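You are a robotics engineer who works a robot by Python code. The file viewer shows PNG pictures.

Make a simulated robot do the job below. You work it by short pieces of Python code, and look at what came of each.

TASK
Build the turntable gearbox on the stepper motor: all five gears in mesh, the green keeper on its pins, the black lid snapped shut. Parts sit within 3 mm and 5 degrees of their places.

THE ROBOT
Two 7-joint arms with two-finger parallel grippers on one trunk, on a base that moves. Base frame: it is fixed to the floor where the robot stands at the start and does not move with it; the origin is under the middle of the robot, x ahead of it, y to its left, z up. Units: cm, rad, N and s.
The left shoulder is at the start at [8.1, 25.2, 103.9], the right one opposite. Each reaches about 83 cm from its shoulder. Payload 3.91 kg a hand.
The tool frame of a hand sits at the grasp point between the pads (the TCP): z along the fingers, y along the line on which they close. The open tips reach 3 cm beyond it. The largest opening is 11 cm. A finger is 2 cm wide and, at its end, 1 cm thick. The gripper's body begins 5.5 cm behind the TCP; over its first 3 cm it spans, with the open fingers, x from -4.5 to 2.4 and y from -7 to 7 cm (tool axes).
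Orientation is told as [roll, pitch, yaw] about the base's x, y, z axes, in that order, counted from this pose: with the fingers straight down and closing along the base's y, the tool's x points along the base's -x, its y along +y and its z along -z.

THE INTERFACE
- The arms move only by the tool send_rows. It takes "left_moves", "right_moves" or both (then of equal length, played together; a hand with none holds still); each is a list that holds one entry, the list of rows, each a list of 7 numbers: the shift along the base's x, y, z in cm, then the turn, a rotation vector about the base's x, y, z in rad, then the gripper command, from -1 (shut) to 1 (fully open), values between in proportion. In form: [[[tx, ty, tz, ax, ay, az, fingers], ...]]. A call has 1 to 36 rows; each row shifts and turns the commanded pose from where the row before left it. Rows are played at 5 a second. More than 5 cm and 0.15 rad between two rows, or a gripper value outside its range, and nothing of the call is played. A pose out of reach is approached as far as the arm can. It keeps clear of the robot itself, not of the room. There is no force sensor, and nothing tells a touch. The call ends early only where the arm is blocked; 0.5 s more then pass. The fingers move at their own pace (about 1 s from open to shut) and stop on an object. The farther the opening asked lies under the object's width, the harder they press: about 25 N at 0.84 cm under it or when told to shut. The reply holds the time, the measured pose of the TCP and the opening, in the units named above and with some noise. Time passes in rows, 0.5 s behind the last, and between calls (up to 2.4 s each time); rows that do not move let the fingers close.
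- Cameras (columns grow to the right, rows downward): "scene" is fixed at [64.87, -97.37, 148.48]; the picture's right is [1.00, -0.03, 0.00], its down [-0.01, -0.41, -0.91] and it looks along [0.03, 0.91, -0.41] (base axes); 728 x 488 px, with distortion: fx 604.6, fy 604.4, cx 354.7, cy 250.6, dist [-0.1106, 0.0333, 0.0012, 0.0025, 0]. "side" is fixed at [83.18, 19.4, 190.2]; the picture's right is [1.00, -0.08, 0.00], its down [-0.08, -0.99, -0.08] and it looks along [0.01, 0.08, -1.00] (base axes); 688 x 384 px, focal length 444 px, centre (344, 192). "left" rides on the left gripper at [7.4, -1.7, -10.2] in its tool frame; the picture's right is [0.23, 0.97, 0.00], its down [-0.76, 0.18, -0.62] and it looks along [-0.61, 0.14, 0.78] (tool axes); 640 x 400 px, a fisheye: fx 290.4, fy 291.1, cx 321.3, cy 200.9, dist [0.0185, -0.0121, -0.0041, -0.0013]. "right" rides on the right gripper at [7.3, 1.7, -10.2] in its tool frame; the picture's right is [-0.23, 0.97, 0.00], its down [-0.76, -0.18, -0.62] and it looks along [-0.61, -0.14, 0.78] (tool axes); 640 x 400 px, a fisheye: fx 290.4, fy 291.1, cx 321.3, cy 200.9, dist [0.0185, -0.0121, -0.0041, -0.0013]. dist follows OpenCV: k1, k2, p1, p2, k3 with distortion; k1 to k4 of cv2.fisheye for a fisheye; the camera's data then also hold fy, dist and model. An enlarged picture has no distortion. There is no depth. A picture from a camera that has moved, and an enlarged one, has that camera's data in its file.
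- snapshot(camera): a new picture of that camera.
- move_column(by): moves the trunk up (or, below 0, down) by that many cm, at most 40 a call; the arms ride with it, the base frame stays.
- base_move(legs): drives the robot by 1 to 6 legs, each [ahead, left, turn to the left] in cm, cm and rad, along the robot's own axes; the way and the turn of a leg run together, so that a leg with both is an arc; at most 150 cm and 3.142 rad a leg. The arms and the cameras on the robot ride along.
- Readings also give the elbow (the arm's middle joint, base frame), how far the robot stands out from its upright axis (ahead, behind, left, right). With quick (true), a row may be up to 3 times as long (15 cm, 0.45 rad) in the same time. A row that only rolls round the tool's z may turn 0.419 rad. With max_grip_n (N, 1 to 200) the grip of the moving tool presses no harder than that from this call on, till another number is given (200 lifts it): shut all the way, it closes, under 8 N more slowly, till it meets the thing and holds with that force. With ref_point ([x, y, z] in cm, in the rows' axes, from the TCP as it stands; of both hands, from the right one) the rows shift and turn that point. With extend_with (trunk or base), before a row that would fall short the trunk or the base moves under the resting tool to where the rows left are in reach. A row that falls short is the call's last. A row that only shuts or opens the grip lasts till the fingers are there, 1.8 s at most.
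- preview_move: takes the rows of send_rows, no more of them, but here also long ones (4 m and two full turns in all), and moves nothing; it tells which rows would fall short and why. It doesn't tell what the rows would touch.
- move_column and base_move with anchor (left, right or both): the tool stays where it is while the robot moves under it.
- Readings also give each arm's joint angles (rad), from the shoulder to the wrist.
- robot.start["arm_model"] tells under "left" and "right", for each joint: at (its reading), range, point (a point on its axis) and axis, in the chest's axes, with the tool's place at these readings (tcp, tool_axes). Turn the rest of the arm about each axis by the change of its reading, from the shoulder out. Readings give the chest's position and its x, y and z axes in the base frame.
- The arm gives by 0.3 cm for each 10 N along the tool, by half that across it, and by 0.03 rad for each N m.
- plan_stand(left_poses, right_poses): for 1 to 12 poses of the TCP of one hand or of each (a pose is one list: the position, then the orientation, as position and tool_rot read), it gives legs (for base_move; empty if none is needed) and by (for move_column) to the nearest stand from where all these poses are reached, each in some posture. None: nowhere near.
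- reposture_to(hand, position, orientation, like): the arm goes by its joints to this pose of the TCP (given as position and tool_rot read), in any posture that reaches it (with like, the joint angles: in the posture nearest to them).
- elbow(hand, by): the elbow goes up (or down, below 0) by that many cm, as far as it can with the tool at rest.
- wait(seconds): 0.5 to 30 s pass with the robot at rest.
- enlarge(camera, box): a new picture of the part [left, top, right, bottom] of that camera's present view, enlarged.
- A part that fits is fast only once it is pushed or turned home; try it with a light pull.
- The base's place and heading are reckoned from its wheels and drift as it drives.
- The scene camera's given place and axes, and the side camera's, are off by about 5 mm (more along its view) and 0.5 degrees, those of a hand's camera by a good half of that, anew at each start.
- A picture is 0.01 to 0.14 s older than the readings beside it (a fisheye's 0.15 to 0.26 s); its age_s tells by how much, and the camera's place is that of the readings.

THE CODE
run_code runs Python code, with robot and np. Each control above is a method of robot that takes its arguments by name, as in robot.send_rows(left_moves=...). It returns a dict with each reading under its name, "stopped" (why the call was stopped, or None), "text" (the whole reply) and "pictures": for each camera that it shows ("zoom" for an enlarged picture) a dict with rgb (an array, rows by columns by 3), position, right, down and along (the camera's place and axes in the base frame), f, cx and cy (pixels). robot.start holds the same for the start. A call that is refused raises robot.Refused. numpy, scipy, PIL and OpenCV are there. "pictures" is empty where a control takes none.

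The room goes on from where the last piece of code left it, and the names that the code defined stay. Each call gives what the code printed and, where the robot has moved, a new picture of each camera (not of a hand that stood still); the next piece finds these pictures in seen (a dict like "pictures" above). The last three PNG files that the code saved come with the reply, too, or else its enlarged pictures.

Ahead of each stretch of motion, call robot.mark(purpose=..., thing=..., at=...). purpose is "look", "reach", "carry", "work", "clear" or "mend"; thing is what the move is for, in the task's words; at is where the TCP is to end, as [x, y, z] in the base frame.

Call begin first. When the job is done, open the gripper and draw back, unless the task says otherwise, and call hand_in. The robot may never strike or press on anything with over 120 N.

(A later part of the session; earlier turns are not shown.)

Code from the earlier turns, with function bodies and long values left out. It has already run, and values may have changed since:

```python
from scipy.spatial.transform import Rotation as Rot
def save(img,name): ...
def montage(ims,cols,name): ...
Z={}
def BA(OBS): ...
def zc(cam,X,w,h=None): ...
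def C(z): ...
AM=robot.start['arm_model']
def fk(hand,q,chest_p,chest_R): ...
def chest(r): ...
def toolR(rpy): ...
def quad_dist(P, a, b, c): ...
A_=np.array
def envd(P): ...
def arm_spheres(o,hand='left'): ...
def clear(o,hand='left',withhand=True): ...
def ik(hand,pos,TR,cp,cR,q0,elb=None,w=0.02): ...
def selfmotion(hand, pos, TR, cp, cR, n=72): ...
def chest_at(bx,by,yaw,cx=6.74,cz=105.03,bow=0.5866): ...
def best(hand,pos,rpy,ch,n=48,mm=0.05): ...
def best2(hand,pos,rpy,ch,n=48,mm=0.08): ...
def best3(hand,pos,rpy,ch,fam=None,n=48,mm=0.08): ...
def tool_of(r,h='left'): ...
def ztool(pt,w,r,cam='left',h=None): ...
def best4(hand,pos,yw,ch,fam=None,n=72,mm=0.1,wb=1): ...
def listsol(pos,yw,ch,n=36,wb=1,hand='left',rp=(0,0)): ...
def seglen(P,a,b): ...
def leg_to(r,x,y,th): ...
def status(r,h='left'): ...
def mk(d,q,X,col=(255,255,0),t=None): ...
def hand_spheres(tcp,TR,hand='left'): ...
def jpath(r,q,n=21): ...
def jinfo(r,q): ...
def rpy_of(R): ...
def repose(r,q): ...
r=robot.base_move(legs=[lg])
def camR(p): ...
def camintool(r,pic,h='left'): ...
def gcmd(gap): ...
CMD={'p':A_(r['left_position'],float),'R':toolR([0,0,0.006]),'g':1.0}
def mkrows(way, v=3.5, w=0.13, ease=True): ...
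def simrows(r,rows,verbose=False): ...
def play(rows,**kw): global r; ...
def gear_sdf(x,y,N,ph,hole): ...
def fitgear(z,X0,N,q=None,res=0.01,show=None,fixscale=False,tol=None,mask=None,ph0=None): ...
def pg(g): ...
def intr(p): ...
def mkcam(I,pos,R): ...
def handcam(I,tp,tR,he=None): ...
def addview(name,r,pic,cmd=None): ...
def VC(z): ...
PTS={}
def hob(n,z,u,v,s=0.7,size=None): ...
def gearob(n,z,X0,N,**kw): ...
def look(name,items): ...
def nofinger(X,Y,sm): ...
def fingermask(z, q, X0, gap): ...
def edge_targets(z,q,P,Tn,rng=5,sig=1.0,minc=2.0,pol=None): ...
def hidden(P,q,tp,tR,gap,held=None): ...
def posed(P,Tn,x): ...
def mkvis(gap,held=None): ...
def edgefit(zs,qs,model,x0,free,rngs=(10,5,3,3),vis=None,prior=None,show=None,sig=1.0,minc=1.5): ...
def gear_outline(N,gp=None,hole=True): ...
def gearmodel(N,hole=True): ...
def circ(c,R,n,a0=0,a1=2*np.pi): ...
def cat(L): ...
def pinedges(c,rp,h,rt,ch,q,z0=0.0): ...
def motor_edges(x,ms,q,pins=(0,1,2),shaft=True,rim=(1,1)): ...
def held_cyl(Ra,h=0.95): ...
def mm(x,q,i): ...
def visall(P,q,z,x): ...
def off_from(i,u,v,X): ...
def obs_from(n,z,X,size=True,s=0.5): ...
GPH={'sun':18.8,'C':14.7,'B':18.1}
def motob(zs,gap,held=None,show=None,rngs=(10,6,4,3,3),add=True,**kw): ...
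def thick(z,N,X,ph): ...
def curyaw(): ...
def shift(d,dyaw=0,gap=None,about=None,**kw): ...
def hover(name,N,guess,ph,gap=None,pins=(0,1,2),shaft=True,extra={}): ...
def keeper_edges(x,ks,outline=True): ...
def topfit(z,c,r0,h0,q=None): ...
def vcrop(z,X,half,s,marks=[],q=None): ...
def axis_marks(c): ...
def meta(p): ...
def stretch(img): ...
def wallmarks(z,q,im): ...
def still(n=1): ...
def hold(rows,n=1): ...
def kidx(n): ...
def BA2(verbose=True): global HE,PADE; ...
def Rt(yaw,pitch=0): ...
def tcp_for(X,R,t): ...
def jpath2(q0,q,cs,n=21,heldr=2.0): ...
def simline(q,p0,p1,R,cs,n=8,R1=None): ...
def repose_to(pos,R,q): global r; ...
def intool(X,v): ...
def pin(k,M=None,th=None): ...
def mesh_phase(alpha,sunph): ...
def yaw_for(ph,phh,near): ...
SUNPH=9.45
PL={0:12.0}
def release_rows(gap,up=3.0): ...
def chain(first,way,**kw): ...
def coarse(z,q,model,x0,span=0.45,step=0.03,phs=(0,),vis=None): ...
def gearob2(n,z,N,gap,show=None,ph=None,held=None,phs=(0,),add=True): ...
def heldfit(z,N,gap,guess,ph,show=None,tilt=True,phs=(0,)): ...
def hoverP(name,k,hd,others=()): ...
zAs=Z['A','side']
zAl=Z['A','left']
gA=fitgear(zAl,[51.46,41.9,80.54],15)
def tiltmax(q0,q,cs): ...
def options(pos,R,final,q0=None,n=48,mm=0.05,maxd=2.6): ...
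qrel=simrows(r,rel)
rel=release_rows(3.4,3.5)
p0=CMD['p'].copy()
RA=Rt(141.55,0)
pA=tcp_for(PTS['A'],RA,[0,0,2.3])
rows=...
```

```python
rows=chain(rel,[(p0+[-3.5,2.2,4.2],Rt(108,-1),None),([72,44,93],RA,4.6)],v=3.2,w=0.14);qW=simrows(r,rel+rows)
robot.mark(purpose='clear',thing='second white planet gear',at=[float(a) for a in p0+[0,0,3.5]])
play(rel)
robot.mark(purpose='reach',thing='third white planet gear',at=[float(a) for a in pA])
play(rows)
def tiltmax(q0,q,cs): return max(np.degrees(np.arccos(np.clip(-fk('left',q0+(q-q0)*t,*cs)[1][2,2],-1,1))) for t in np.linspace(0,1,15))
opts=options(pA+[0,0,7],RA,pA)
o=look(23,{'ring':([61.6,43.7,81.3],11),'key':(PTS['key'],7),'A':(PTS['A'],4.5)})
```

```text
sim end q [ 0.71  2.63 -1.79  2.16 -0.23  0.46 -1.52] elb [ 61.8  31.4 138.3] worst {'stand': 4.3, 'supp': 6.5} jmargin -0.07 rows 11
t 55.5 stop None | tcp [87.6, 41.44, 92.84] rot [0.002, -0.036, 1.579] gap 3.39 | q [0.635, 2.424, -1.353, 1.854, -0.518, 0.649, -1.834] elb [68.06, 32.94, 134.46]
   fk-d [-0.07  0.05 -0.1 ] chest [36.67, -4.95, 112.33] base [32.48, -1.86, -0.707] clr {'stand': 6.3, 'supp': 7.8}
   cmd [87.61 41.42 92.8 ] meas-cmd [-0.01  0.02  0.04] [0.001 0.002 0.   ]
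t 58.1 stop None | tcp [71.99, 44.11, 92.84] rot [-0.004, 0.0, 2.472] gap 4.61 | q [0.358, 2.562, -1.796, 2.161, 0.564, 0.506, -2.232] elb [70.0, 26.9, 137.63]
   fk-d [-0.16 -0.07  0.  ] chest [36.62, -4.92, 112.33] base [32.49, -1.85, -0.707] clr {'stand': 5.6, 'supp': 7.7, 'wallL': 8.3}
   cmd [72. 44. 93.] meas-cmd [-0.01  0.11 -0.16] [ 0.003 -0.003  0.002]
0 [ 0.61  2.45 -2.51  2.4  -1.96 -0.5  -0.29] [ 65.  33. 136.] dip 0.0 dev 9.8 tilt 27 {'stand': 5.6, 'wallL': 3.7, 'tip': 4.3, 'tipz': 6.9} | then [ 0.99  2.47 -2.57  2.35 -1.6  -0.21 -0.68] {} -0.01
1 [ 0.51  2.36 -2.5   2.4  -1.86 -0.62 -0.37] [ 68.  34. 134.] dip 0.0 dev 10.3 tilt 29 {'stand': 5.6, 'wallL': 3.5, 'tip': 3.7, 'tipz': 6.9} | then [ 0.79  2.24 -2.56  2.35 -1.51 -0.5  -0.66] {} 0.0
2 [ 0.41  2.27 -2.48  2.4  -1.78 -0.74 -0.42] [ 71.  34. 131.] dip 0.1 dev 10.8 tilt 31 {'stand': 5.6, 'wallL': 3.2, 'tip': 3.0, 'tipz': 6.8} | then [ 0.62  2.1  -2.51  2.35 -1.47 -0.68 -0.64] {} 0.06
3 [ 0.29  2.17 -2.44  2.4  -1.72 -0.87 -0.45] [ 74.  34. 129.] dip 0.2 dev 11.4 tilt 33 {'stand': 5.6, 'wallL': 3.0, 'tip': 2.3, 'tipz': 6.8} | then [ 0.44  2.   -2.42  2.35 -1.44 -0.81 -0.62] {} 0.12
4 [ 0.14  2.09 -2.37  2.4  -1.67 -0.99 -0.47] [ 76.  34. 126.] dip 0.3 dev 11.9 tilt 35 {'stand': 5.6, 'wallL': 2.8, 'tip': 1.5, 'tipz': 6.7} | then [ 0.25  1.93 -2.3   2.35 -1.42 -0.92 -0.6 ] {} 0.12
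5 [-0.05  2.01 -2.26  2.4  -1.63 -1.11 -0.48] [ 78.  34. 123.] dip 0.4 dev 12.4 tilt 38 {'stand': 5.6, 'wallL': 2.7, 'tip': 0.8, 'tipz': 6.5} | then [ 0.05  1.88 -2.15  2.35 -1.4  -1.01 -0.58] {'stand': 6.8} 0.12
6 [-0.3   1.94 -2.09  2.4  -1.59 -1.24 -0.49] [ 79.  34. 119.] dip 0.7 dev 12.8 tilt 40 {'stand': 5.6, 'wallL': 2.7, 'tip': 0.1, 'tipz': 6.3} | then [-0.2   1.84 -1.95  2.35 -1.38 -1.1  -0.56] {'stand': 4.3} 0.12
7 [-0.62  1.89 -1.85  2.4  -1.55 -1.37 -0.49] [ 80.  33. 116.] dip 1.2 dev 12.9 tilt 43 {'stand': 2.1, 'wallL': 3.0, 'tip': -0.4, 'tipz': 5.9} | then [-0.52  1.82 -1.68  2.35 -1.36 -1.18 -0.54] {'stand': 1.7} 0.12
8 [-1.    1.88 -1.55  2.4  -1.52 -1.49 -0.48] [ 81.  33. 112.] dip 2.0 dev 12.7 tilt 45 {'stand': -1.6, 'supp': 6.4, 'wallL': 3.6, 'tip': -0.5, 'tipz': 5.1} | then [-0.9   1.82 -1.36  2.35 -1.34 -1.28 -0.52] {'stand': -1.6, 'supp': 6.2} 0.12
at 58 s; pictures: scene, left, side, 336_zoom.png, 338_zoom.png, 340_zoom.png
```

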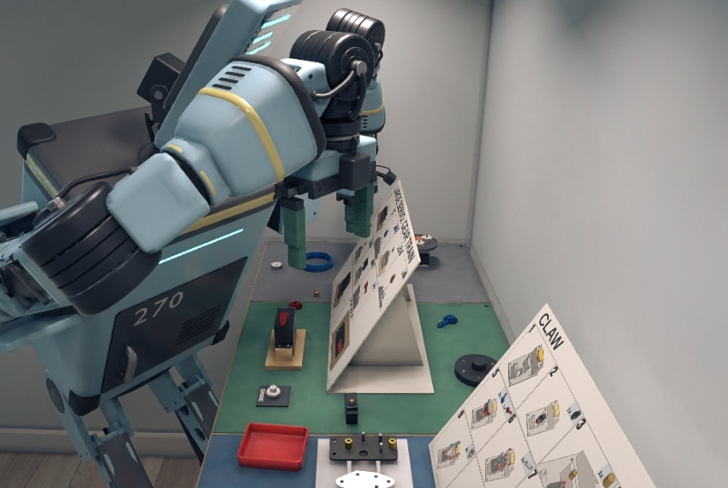

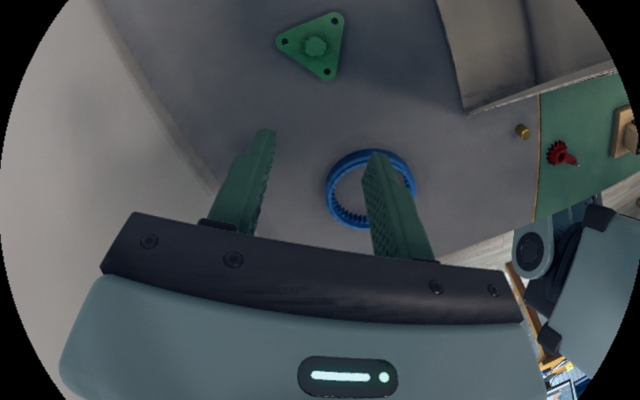

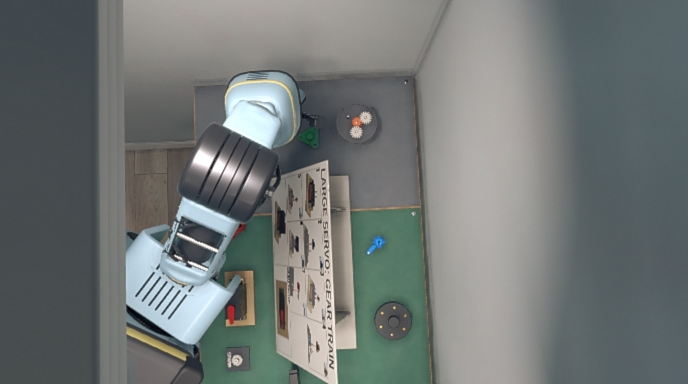

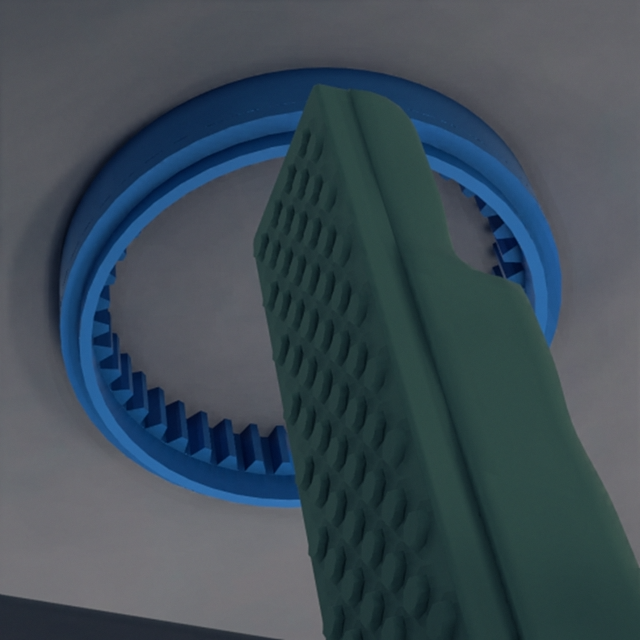

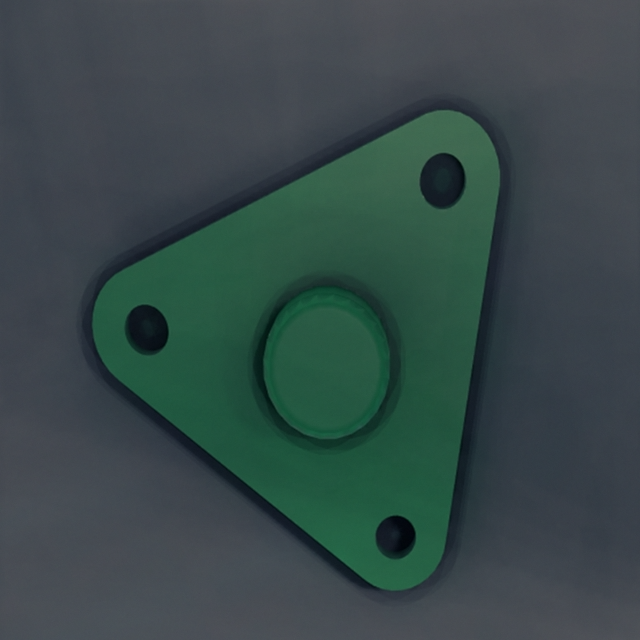

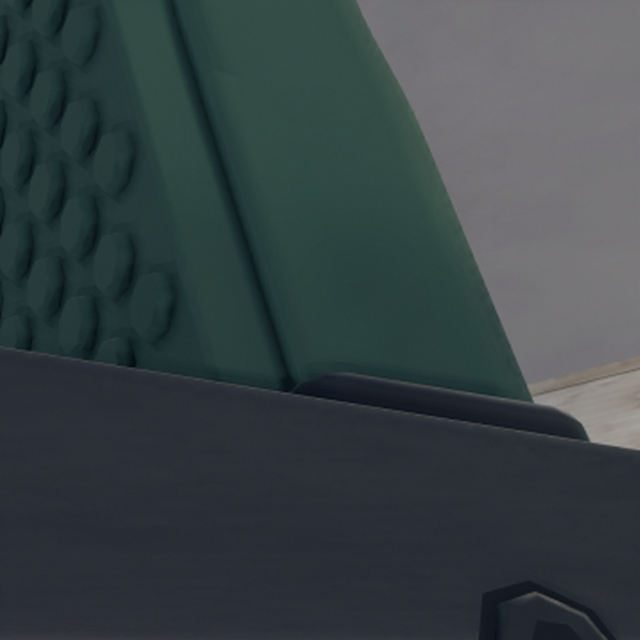

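```python
def ik(hand,pos,TR,cp,cR,q0):
    rg=np.array(AM[hand]['range']);lo,hi=rg[:,0]+0.004,rg[:,1]-0.004;q=np.clip(np.array(q0,float),lo,hi)
    for it in range(40):
        o=fk(hand,q,cp,cR);e=np.r_[(pos-o[0]),20*Rot.from_matrix(TR@o[1].T).as_rotvec()]
        if np.linalg.norm(e)<0.01: break
        J=np.vstack([np.cross(o[3],o[0]-o[2]).T,20*o[3].T]);act=np.ones(7,bool)
        for _ in range(3):
            Ja=J*act;dq=Ja.T@np.linalg.solve(Ja@Ja.T+0.5*np.eye(6),e);bad=((q>=hi-1e-6)&(dq>0))|((q<=lo+1e-6)&(dq<0))
            if not bad.any(): break
            act&=~bad
        dq*=min(1,0.4/(np.abs(dq).max()+1e-9));q=np.clip(q+dq,lo,hi)
    o=fk(hand,q,cp,cR);return q,o,np.linalg.norm(e)
RA=Rt(213.55,0);pA=tcp_for(PTS['A'],RA,[0,0,2.3])
rows=mkrows([([63,43,91.5],Rt(180,0),None),(pA+[1.5,0,6],RA,4.6),(pA+[0,0,2.4],RA,4.6),(pA,RA,4.6)],v=3.0,w=0.13);q_=simrows(r,rows,True)
print(robot.preview_move(left_moves=[rows])['text'])
zM3=zc('side',PTS['mot'],100)
for c,N,ph in((PTS['mot']+[0,0,1],12,9.4),(pin(0)+[0,0,1],15,12),(pin(2)+[0,0,1],15,12.3)):
    q=C(zM3);x0=coarse(zM3,q,gearmodel(N),np.r_[c-[0,0,0.4],np.radians(ph),0,0],phs=(-3,0,3))
    xx,inf=edgefit([zM3],[q],gearmodel(N),x0,[0,1,3],rngs=(4,3,2,2),sig=0.7);print(xx[:3],np.degrees(xx[3]),inf['med'])
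save(zM3['rgb'],'m1.png')
```

```text
[71.3 43.9 92.9] [ 0.34  2.56 -1.81  2.17  0.61  0.52 -2.24] [ 70.  27. 137.] {'stand': 5.9}
    [69.7 43.7 92.6] [ 0.35  2.56 -1.85  2.21  0.66  0.5  -2.2 ] [ 70.  27. 137.] {}
    [68.  43.6 92.3] [ 0.37  2.56 -1.9   2.24  0.7   0.48 -2.17] [ 70.  27. 137.] {}
    [66.4 43.4 92.1] [ 0.39  2.55 -1.94  2.27  0.75  0.47 -2.13] [ 69.  28. 137.] {}
    [64.8 43.2 91.8] [ 0.41  2.55 -1.99  2.29  0.79  0.46 -2.1 ] [ 69.  28. 137.] {}
    [63.2 43.  91.5] [ 0.43  2.54 -2.04  2.32  0.84  0.44 -2.07] [ 68.  29. 137.] {}
    [61.2 42.8 91.1] [ 0.48  2.54 -2.11  2.34  0.88  0.42 -2.06] [ 67.  30. 137.] {}
    [59.1 42.6 90.6] [ 0.53  2.53 -2.19  2.36  0.93  0.4  -2.05] [ 66.  31. 137.] {}
    [57.1 42.3 90.1] [ 0.58  2.53 -2.27  2.38  0.98  0.38 -2.05] [ 65.  32. 137.] {}
    [55.  42.1 89.7] [ 0.64  2.53 -2.36  2.39  1.02  0.36 -2.04] [ 63.  33. 137.] {}
    [52.9 41.9 89.2] [ 0.71  2.53 -2.45  2.4   1.07  0.35 -2.04] [ 62.  34. 137.] {}
    [51.9 41.9 86.6] [ 0.88  2.55 -2.51  2.38  1.12  0.22 -2.14] [ 58.  36. 135.] {}
    [51.4 41.9 84.5] [ 1.    2.56 -2.54  2.36  1.25  0.13 -2.3 ] [ 56.  38. 134.] {}
    [51.4 41.9 83.2] [ 1.07  2.56 -2.56  2.35  1.45  0.09 -2.5 ] [ 54.  39. 133.] {}
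sim end q [ 1.07  2.56 -2.56  2.35  1.45  0.09 -2.5 ] elb [ 54.5  38.8 132.8] worst {'stand': 5.7, 'supp': 7.8} jmargin 0.00 rows 14
every row is in reach
[87.899 43.915 86.708] 8.759118316316917 0.13
[90.048 44.827 86.708] 11.404429883867786 0.16
[87.583 41.527 86.708] 11.747873183977449 0.16
at 58 s; pictures: scene, side, m1.png
```

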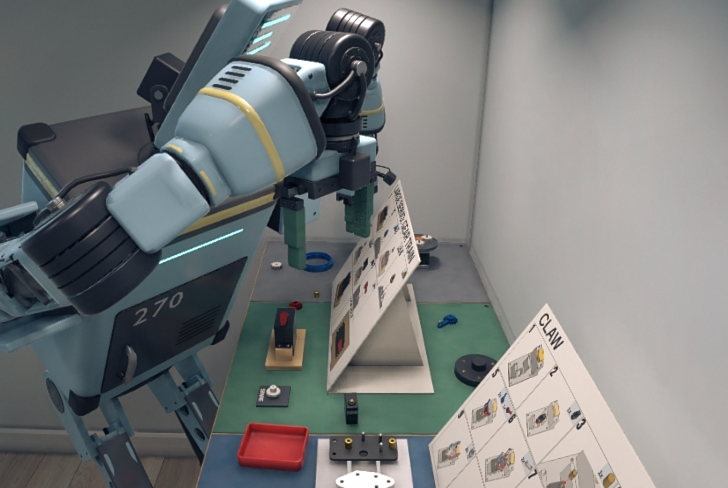

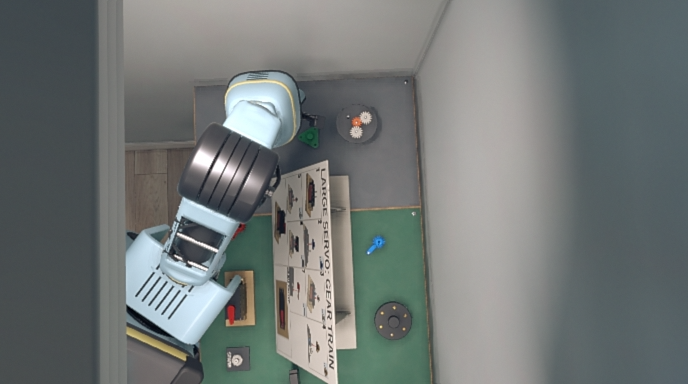

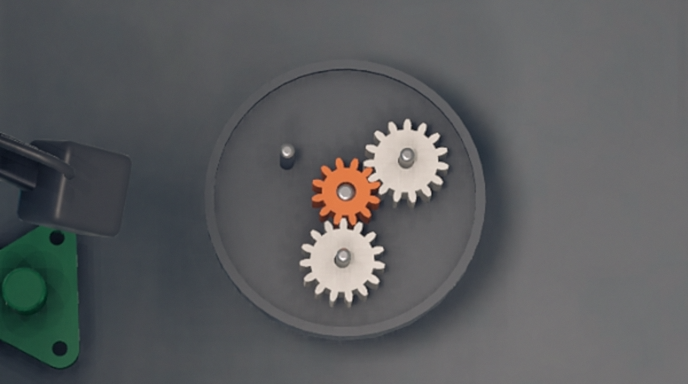

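```python
RA=Rt(201.55,0);pA=tcp_for(PTS['A'],RA,[0,0,2.3])
opts=options(pA+[0,0,5.5],RA,pA,maxd=1.6)
```

```text
0 [ 0.7   2.47 -2.52  2.39  1.21  0.42 -2.42] [ 63.  35. 135.] dip 0.0 dev 1.7 tilt 3 {'stand': 5.6, 'wallL': 6.8, 'tipz': 5.4} | then [ 1.06  2.55 -2.56  2.35  1.48  0.11 -2.74] {} 0.0
1 [ 0.61  2.37 -2.51  2.39  1.32  0.54 -2.5 ] [ 67.  35. 134.] dip 0.0 dev 1.1 tilt 3 {'stand': 5.6, 'tipz': 5.4} | then [ 0.78  2.23 -2.56  2.35  1.63  0.51 -2.76] {} 0.0
2 [ 0.5   2.28 -2.5   2.39  1.4   0.66 -2.55] [ 70.  35. 132.] dip 0.0 dev 1.1 tilt 5 {'stand': 5.6, 'tipz': 5.4} | then [ 0.68  2.15 -2.53  2.35  1.66  0.62 -2.74] {} 0.03
3 [ 0.38  2.18 -2.46  2.39  1.46  0.79 -2.57] [ 73.  35. 129.] dip 0.3 dev 1.7 tilt 8 {'stand': 5.6, 'tipz': 5.1} | then [ 0.52  2.04 -2.46  2.35  1.69  0.76 -2.72] {} 0.1
4 [ 0.24  2.09 -2.4   2.39  1.5   0.91 -2.59] [ 75.  35. 126.] dip 0.6 dev 2.5 tilt 10 {'stand': 5.6, 'tipz': 4.8} | then [ 0.34  1.96 -2.36  2.35  1.71  0.88 -2.7 ] {} 0.13
5 [ 0.06  2.01 -2.29  2.39  1.55  1.04 -2.6 ] [ 77.  34. 123.] dip 0.9 dev 3.4 tilt 12 {'stand': 5.6, 'tip': 6.9, 'tipz': 4.5} | then [ 0.14  1.9  -2.22  2.35  1.73  0.97 -2.68] {} 0.13
6 [-0.18  1.94 -2.13  2.39  1.58  1.16 -2.6 ] [ 79.  34. 120.] dip 1.3 dev 4.5 tilt 15 {'stand': 5.6, 'supp': 6.7, 'tip': 5.9, 'tipz': 4.1} | then [-0.11  1.85 -2.03  2.35  1.75  1.07 -2.66] {'stand': 5.2} 0.13
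7 [-0.49  1.89 -1.89  2.39  1.62  1.29 -2.59] [ 80.  34. 116.] dip 1.9 dev 5.7 tilt 17 {'stand': 3.1, 'supp': 5.9, 'tip': 4.8, 'tipz': 3.6} | then [-0.42  1.82 -1.77  2.35  1.77  1.16 -2.64] {'stand': 2.5} 0.13
8 [-0.87  1.87 -1.59  2.39  1.66  1.41 -2.59] [ 81.  34. 113.] dip 2.7 dev 7.3 tilt 21 {'stand': -0.6, 'supp': 4.9, 'tip': 3.5, 'tipz': 2.9} | then [-0.8   1.82 -1.45  2.35  1.8   1.25 -2.62] {'stand': -0.6, 'supp': 6.9} 0.13
at 58 s; pictures: none, as the robot has not moved
```

```python
repose_to(pA+[0,0,5.5],RA,opts[3])
o=look(24,{'A':(PTS['A'],4.5)});sh=[]
xg=gearob2('A',o['A'],15,r['left_finger_gap'],show=sh,add=False);print('in tool',intool(xg[:3],24));montage(sh,1,'m1.png')
```

```text
t 60.1 stop None | tcp [51.49, 41.95, 88.68] rot [0.002, 0.001, -2.763] gap 4.61 | q [0.377, 2.171, -2.463, 2.388, 1.459, 0.806, -2.576] elb [72.82, 34.43, 128.74]
   fk-d [-0.14 -0.03 -0.  ] chest [36.63, -4.92, 112.32] base [32.49, -1.85, -0.707] clr {}
   meas-cmd [ 0.04  0.05 -0.02] [-0.002 -0.002  0.003]
A 24 [51.487 41.815 80.91 ] 15.86 397 0.23 [0.003 0.002 0.008]
in tool [0.158 0.097 7.778]
at 60 s; pictures: scene, left, side, m1.png
```

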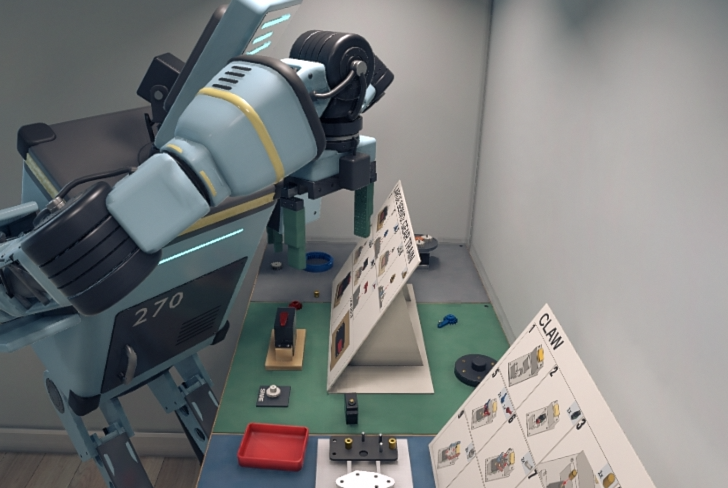

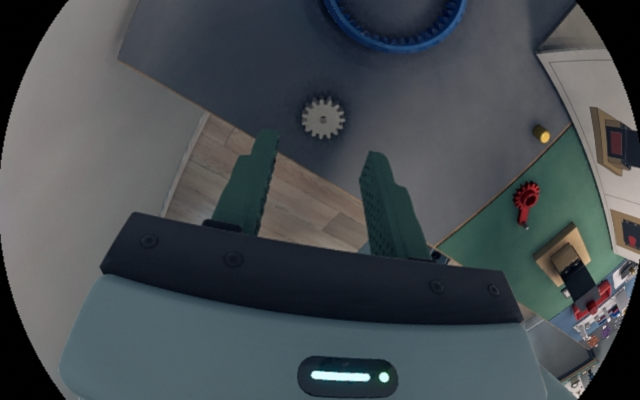

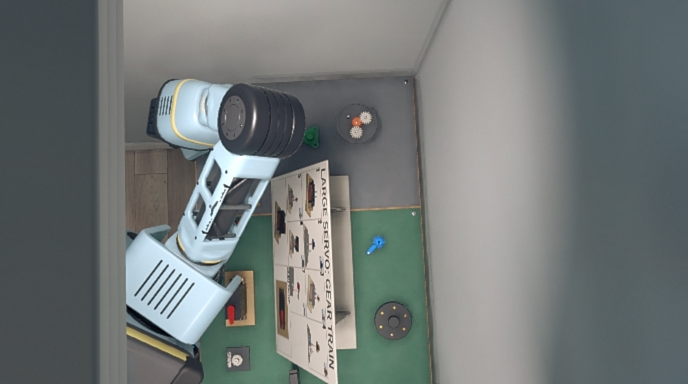

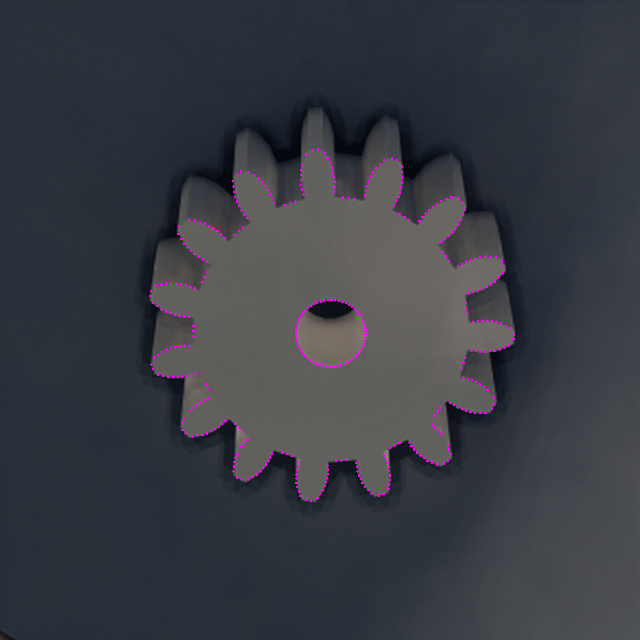

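```python
X=CMD['p']+CMD['R']@intool(xg[:3],24);RA=Rt(201.7,0)
pA=tcp_for(X,RA,[0,0,2.33]);print(X,pA)
rows=mkrows([(pA,RA,4.0)],v=2.0,w=0.1);simrows(r,rows)
play(hold(rows+[[0,0,0,0,0,0,-1]],1),max_grip_n=15)
o=look(25,{'held':(CMD['p']+CMD['R']@[0,0,2.3],4.2)});sh=[]
hd=heldfit(o['held'],15,r['left_finger_gap'],[0,0,2.3],15.8,sh);montage(sh,1,'m1.png')
psi=yaw_for(mesh_phase(144.2,SUNPH),hd['phh'],144.2);RP2=Rt(psi,0);pH=tcp_for(pin(1)+[0.05,-0.1,1.82+0.45+1.0],RP2,hd['t']);print(psi,pH)
rows=mkrows([(pA+[1,0.3,5],RA,None),([63,44,91],Rt(190,0),None),([78,45.5,93.3],Rt(162,0),None),(pH+[-1.0,0,1.5],RP2,None),(pH,RP2,None)],v=3.2,w=0.14);q_=simrows(r,rows,True)
print(robot.preview_move(left_moves=[rows])['text'])
```

```text
[51.633 41.868 80.922] [51.633 41.868 83.252]
sim end q [ 0.5   2.04 -2.45  2.35  1.69  0.77 -2.71] elb [ 72.5  37.8 124.6] worst {} jmargin 0.11 rows 5
t 62.6 stop None | tcp [51.66, 41.91, 83.16] rot [0.004, 0.001, -2.764] gap 2.78 | q [0.319, 1.957, -2.344, 2.344, 1.698, 0.888, -2.681] elb [75.25, 37.44, 122.15]
   fk-d [ 0.18 -0.01  0.09] chest [36.86, -5.07, 112.21] base [32.49, -1.85, -0.707] clr {'table': 8.6}
   cmd [51.63 41.87 83.25] meas-cmd [ 0.03  0.04 -0.09] [-0.003 -0.002 -0.001]
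held: tool [-0.081  0.01   2.213] world [51.488 41.83  81.004] ph 15.74 (in hand 6.07) tilt deg [-0.11 -0.06] 359 0.26
149.93399206891607 [86.082 45.285 91.592]
    [51.9 41.9 84.5] [ 0.3   1.99 -2.35  2.36  1.65  0.89 -2.66] [ 75.  36. 123.] {}
    [52.5 42.1 87.4] [ 0.24  2.08 -2.35  2.37  1.54  0.89 -2.58] [ 75.  35. 126.] {}
    [54.6 42.5 88.8] [ 0.19  2.17 -2.27  2.37  1.45  0.85 -2.49] [ 76.  33. 128.] {}
    [57.4 43.  89.5] [ 0.13  2.24 -2.17  2.35  1.39  0.81 -2.41] [ 76.  31. 129.] {}
    [60.2 43.5 90.3] [ 0.08  2.3  -2.08  2.32  1.32  0.79 -2.32] [ 77.  29. 130.] {}
    [63. 44. 91.] [ 0.03  2.35 -2.    2.28  1.26  0.79 -2.23] [ 78.  27. 131.] {}
    [65.9 44.3 91.4] [-0.01  2.39 -1.92  2.24  1.2   0.79 -2.19] [ 78.  25. 131.] {}
    [68.7 44.6 91.9] [-0.04  2.42 -1.85  2.19  1.15  0.8  -2.16] [ 79.  24. 131.] {}
    [71.6 44.9 92.3] [-0.07  2.45 -1.79  2.14  1.1   0.81 -2.13] [ 79.  23. 131.] {}
    [74.5 45.2 92.8] [-0.1   2.47 -1.73  2.07  1.06  0.83 -2.1 ] [ 80.  22. 131.] {'stand': 5.7}
    [77.4 45.4 93.2] [-0.13  2.48 -1.68  2.    1.02  0.86 -2.08] [ 80.  21. 131.] {'stand': 5.5, 'supp': 5.9, 'wallL': 5.9}
    [80.3 45.4 93.2] [-0.15  2.48 -1.63  1.93  0.98  0.87 -2.07] [ 81.  21. 131.] {'stand': 5.6, 'wallL': 5.9}
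    [83.2 45.3 93.1] [-0.18  2.48 -1.57  1.85  0.95  0.89 -2.05] [ 81.  20. 130.] {'stand': 5.8}
    [85.4 45.3 92.7] [-0.2   2.47 -1.52  1.79  0.93  0.9  -2.04] [ 82.  20. 129.] {'stand': 6.0}
    [86.1 45.3 91.6] [-0.22  2.44 -1.49  1.77  0.94  0.88 -2.03] [ 82.  21. 129.] {'stand': 5.5}
sim end q [-0.22  2.44 -1.49  1.77  0.94  0.88 -2.03] elb [ 81.9  20.7 128.8] worst {'stand': 5.5, 'supp': 5.9, 'wallL': 5.9} jmargin 0.09 rows 15
every row is in reach
at 63 s; pictures: scene, left, side, m1.png
```

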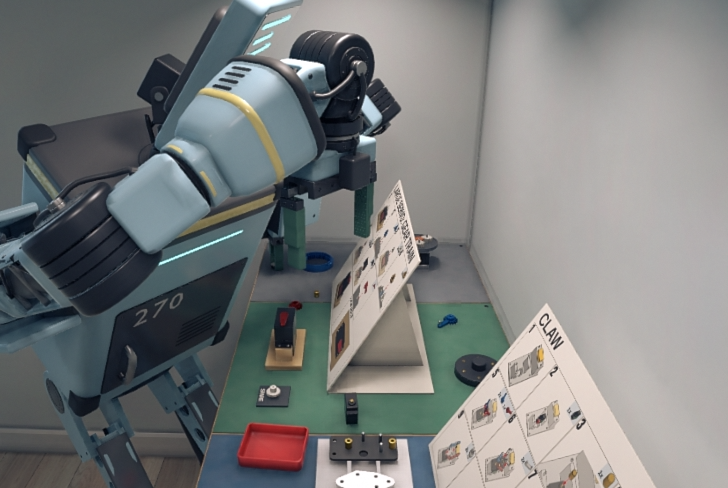

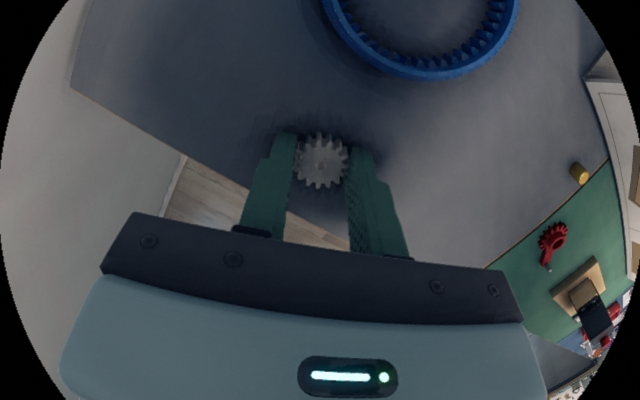

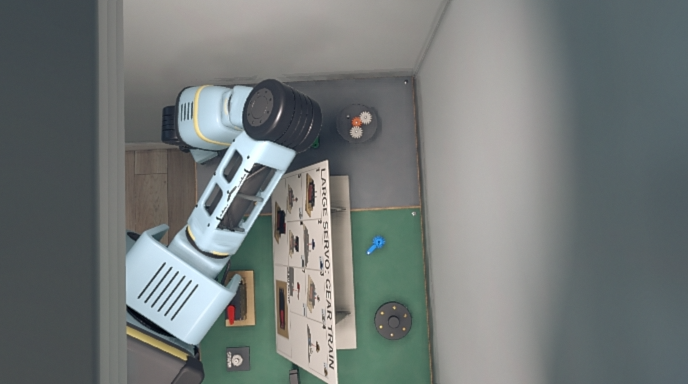

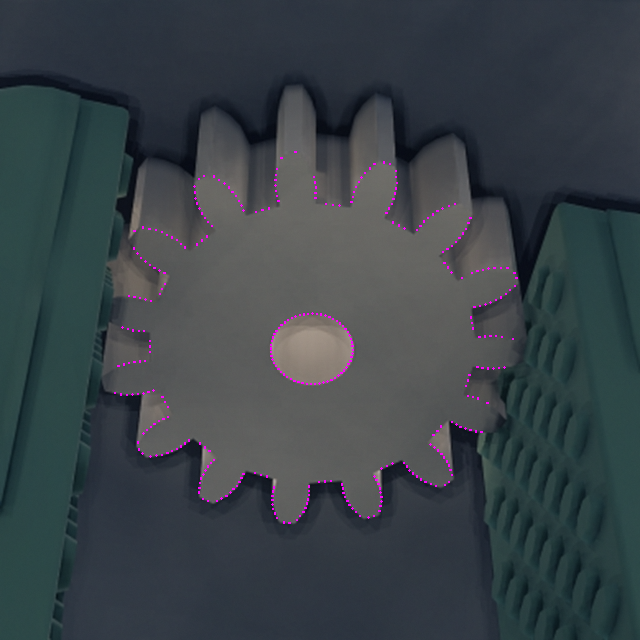

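```python
robot.mark(purpose='carry',thing='third white planet gear',at=[float(a) for a in pH-[0,0,2.27]])
play(rows[:9])
qs_=simrows(r,rows[9:]);c=clear(fk('left',qs_,*chest(r)))
if c['stand']>4:
    play(hold(rows[9:],2))
    hd,e,dph,xm,xs=hoverP(26,1,hd,[0,2])
```

```text
t 65.0 stop None | tcp [71.37, 44.91, 92.46] rot [0.0, 0.002, 3.032] gap 2.78 | q [-0.152, 2.438, -1.773, 2.142, 1.164, 0.866, -2.171] elb [80.31, 22.1, 130.28]
   fk-d [ 0.01 -0.05  0.  ] chest [36.64, -4.92, 112.41] base [32.49, -1.85, -0.707] clr {'stand': 6.4, 'supp': 7.2, 'wallL': 6.5}
   cmd [71.62 44.86 92.32] meas-cmd [-0.25  0.05  0.14] [-0.    -0.002 -0.003]
sim end q [-0.29  2.45 -1.49  1.77  1.    0.92 -2.06] elb [ 82.6  20.  127.9] worst {'stand': 5.3, 'supp': 5.9, 'wallL': 5.9} jmargin 0.09 rows 6
t 66.8 stop None | tcp [86.26, 45.3, 91.63] rot [0.002, 0.003, 2.619] gap 2.78 | q [-0.291, 2.445, -1.487, 1.765, 1.0, 0.925, -2.054] elb [82.8, 20.03, 127.7]
   fk-d [-0.14  0.09  0.02] chest [36.64, -4.92, 112.43] base [32.48, -1.85, -0.707] clr {'stand': 5.4, 'supp': 8.1, 'wallL': 6.1, 'wallB': 8.7}
   cmd [86.08 45.28 91.59] meas-cmd [0.18 0.02 0.04] [-0.003 -0.002  0.002]
held: tool [-0.085  0.01   2.228] world [86.033 45.327 89.426] ph 12.13 (in hand 6.07) tilt deg [-0.13 -0.03] 363 0.24
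mot [87.812 43.808 86.267] 23.91 307 0.2 [0.001 0.001 0.003]
   gear 12 off its place [ 0.008  0.014 -0.031] ph 9.00 325 0.2
   gear 15 off its place [-0.015 -0.03  -0.007] ph 11.64 398 0.2
   gear 15 off its place [-0.04  -0.016 -0.012] ph 12.01 391 0.2
gear bottom - pin foot [0.136 0.124 2.159] turn needed -0.29 deg
at 67 s; pictures: scene, left, side, m1.png
```

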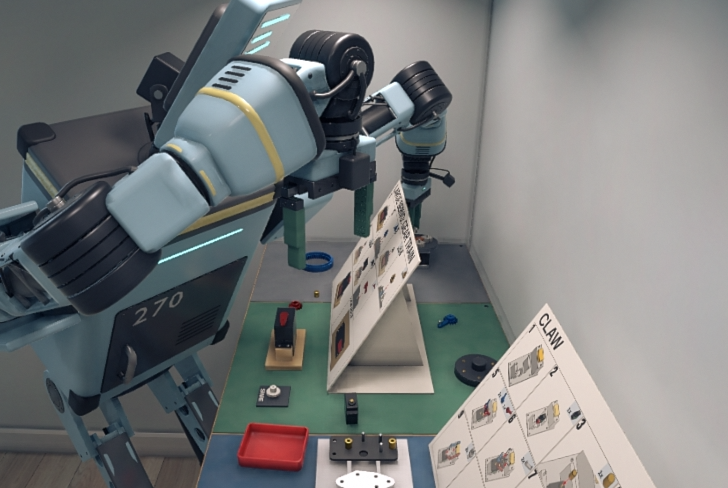

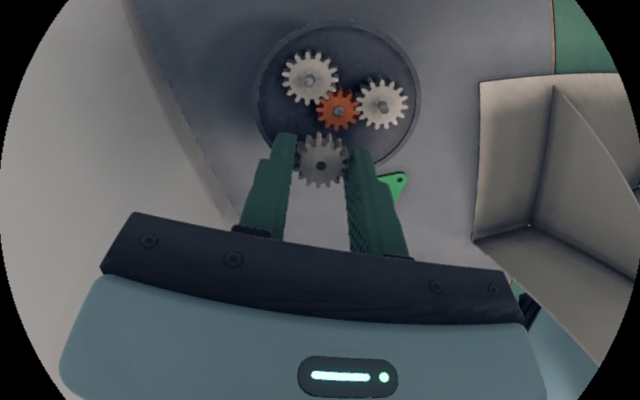

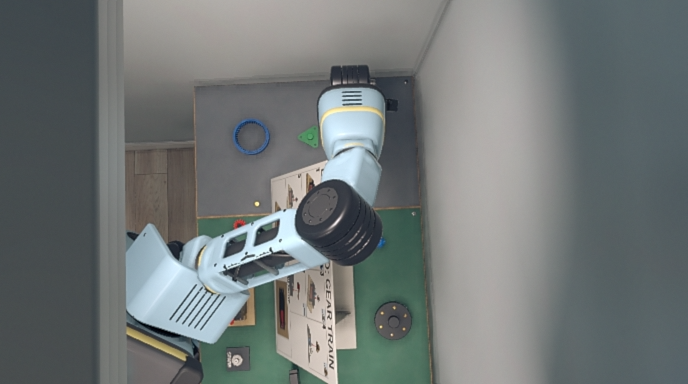

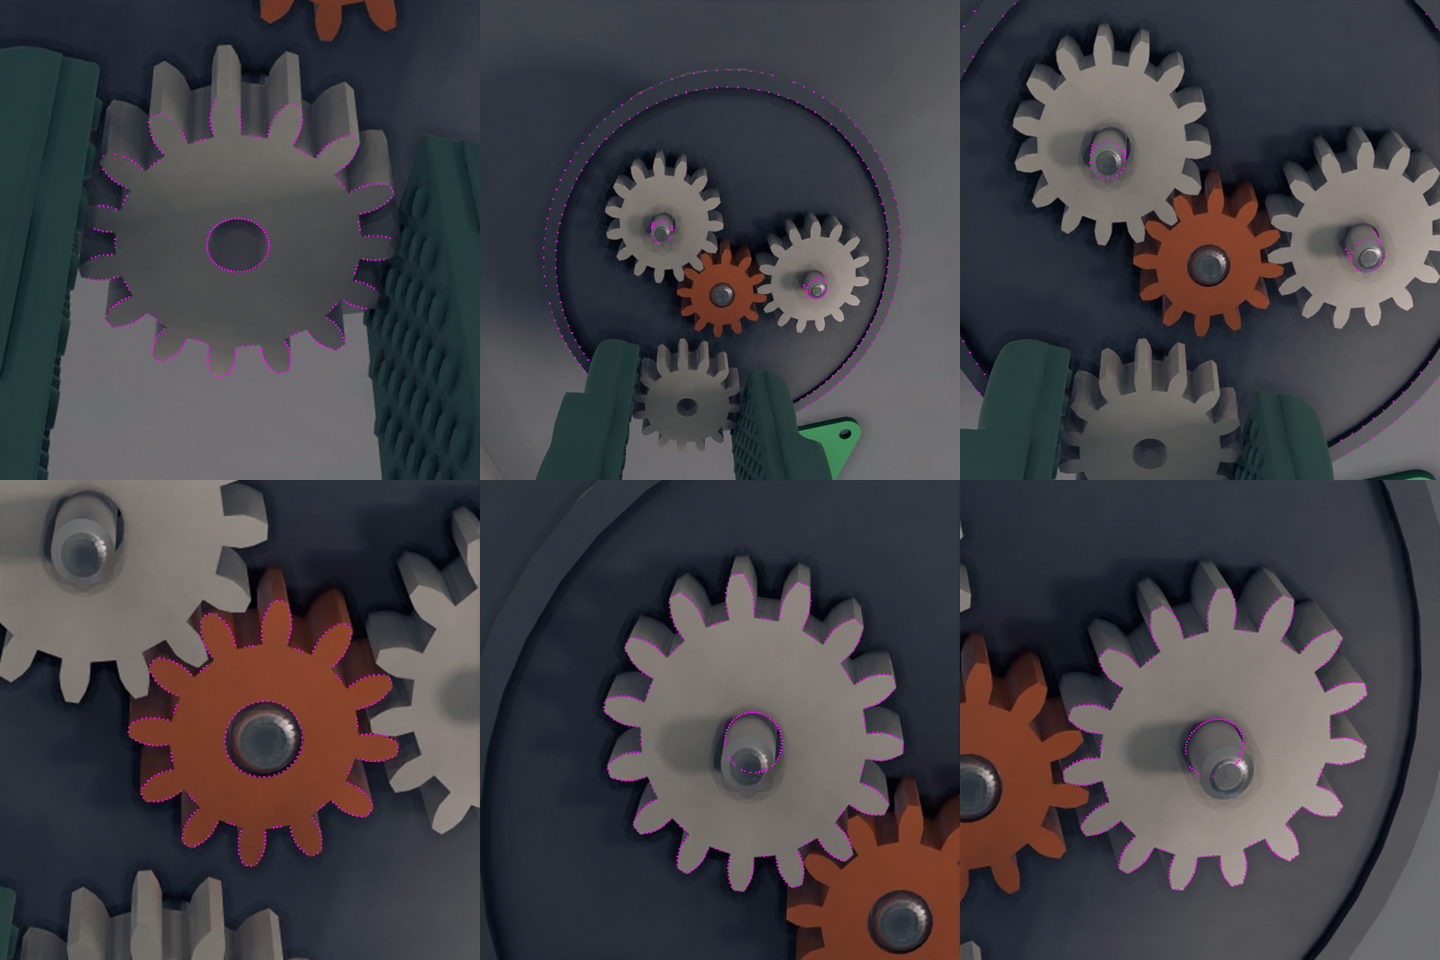

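```python
g=CMD['g'];MTH=np.radians(23.9);SUNPH=9.05;PL={0:11.65,2:12.0};PTS['mot']=A_([87.85,43.88,86.18]);PTS['sunM']=PTS['mot']+[0,0,1]
play(hold([[-e[0],-e[1],-0.18,0,0,np.radians(dph),g]],2))
hd,e,dph,xm,xs=hoverP(27,1,hd,[0,2])
```

```text
t 67.4 stop None | tcp [86.11, 45.19, 91.29] rot [0.001, 0.002, 2.609] gap 2.78 | q [-0.286, 2.445, -1.484, 1.773, 1.002, 0.915, -2.07] elb [82.42, 20.1, 127.76]
   fk-d [-0.09  0.09  0.17] chest [36.66, -4.92, 112.42] base [32.49, -1.85, -0.707] clr {'stand': 5.2, 'supp': 7.9, 'wallL': 6.2, 'wallB': 8.8}
   cmd [85.95 45.16 91.41] meas-cmd [ 0.16  0.03 -0.12] [-0.002 -0.001 -0.003]
held: tool [-0.081  0.01   2.22 ] world [85.804 45.286 89.17 ] ph 11.58 (in hand 6.07) tilt deg [-0.1  -0.03] 360 0.22
mot [87.754 43.887 86.155] 23.81 307 0.24 [0.001 0.001 0.004]
   gear 12 off its place [ 0.014  0.012 -0.017] ph 8.92 324 0.18
   gear 15 off its place [-0.013 -0.03  -0.009] ph 11.55 397 0.2
   gear 15 off its place [-0.034 -0.014  0.   ] ph 11.93 399 0.19
gear bottom - pin foot [-0.038 -0.     2.015] turn needed 0.15 deg
at 67 s; pictures: scene, side, m1.png
```

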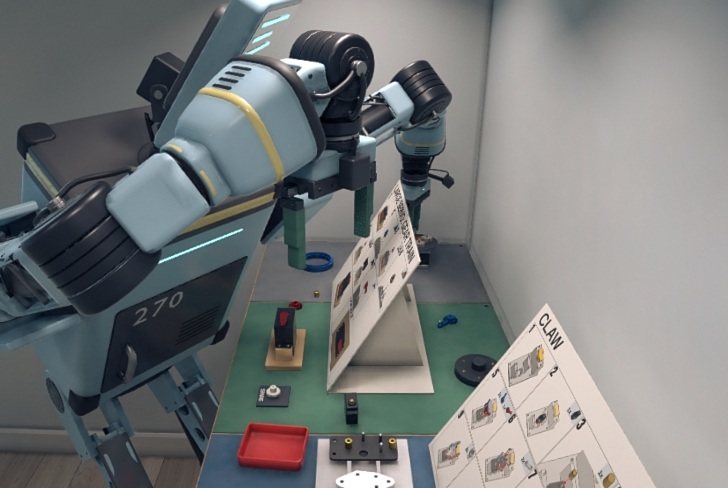

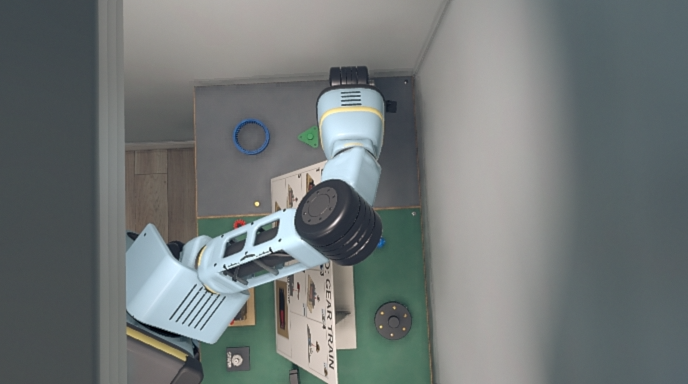

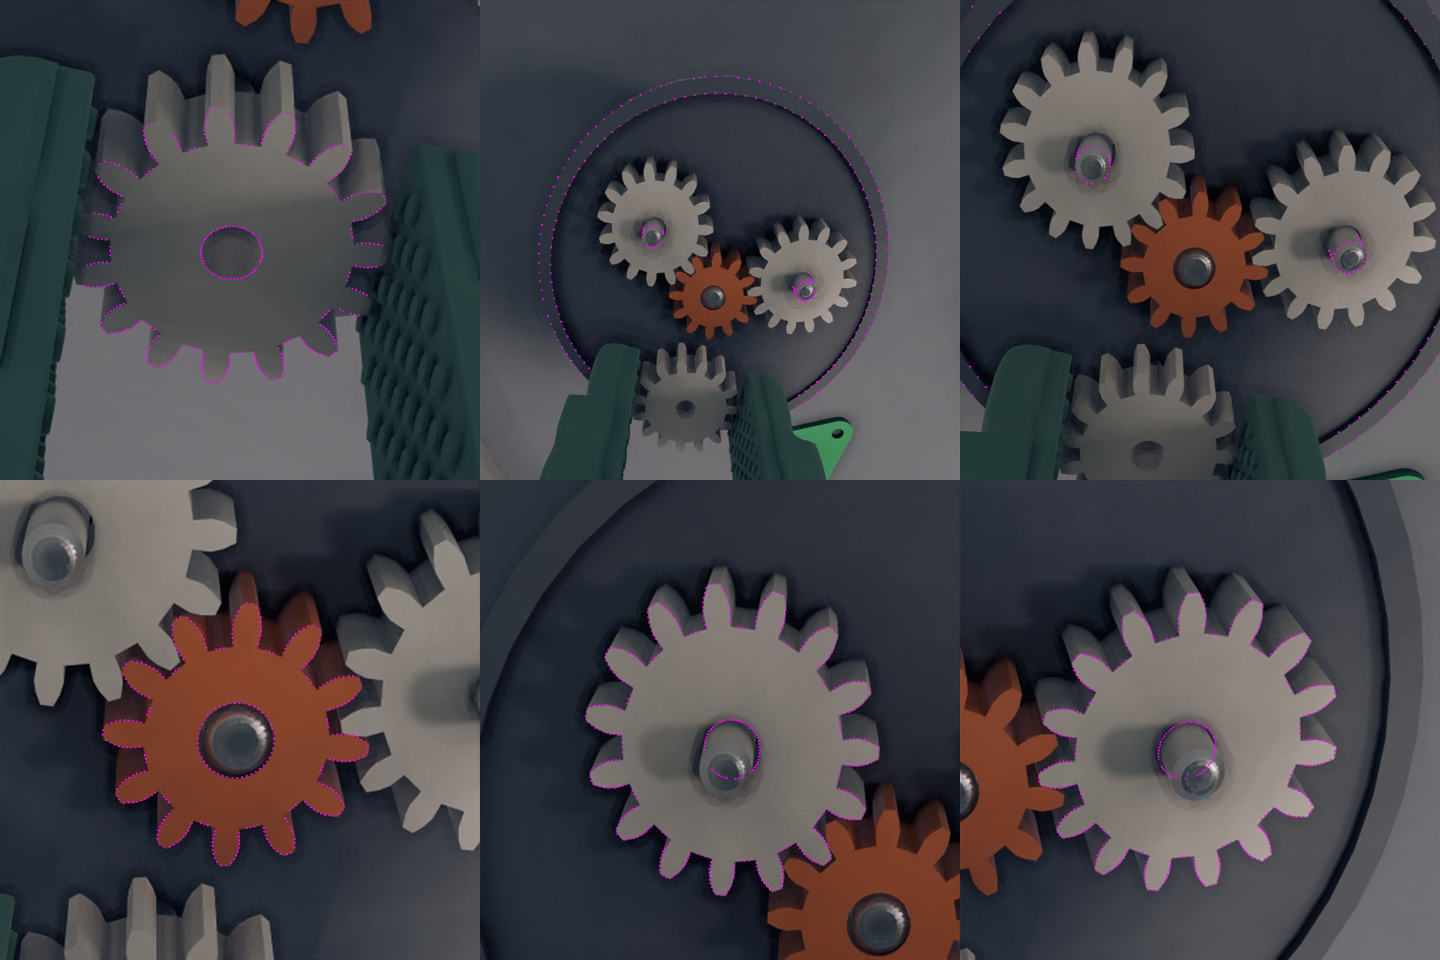

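```python
play(hold([[0.035,0,-0.15,0,0,0.002,g],[0,0,-0.35,0,0,0,g],[0,0,-0.35,0,0,0,g]],2))
hd,e,dph,xm,xs=hoverP(28,1,hd,[0,2])
```

```text
t 68.5 stop None | tcp [86.0, 45.25, 90.55] rot [0.001, 0.002, 2.609] gap 2.78 | q [-0.288, 2.429, -1.464, 1.773, 1.007, 0.892, -2.072] elb [82.65, 20.37, 127.56]
   fk-d [-0.04 -0.01 -0.05] chest [36.66, -4.92, 112.42] base [32.49, -1.85, -0.707] clr {'stand': 4.7, 'supp': 7.7, 'wallL': 6.2, 'wallB': 8.9}
   cmd [85.98 45.16 90.56] meas-cmd [ 0.02  0.09 -0.01] [-0.002 -0.001 -0.005]
held: tool [-0.092  0.009  2.243] world [85.8   45.301 88.339] ph 11.57 (in hand 6.06) tilt deg [-0.06 -0.02] 370 0.22
mot [87.742 43.907 86.237] 23.87 313 0.17 [0.001 0.001 0.003]
   gear 12 off its place [ 0.011  0.015 -0.026] ph 8.95 308 0.19
   gear 15 off its place [-0.012 -0.034  0.011] ph 11.58 391 0.21
   gear 15 off its place [-0.036 -0.014 -0.002] ph 11.96 399 0.19
gear bottom - pin foot [-0.029 -0.003  1.103] turn needed 0.24 deg
at 69 s; pictures: scene, left, side, m1.png
```

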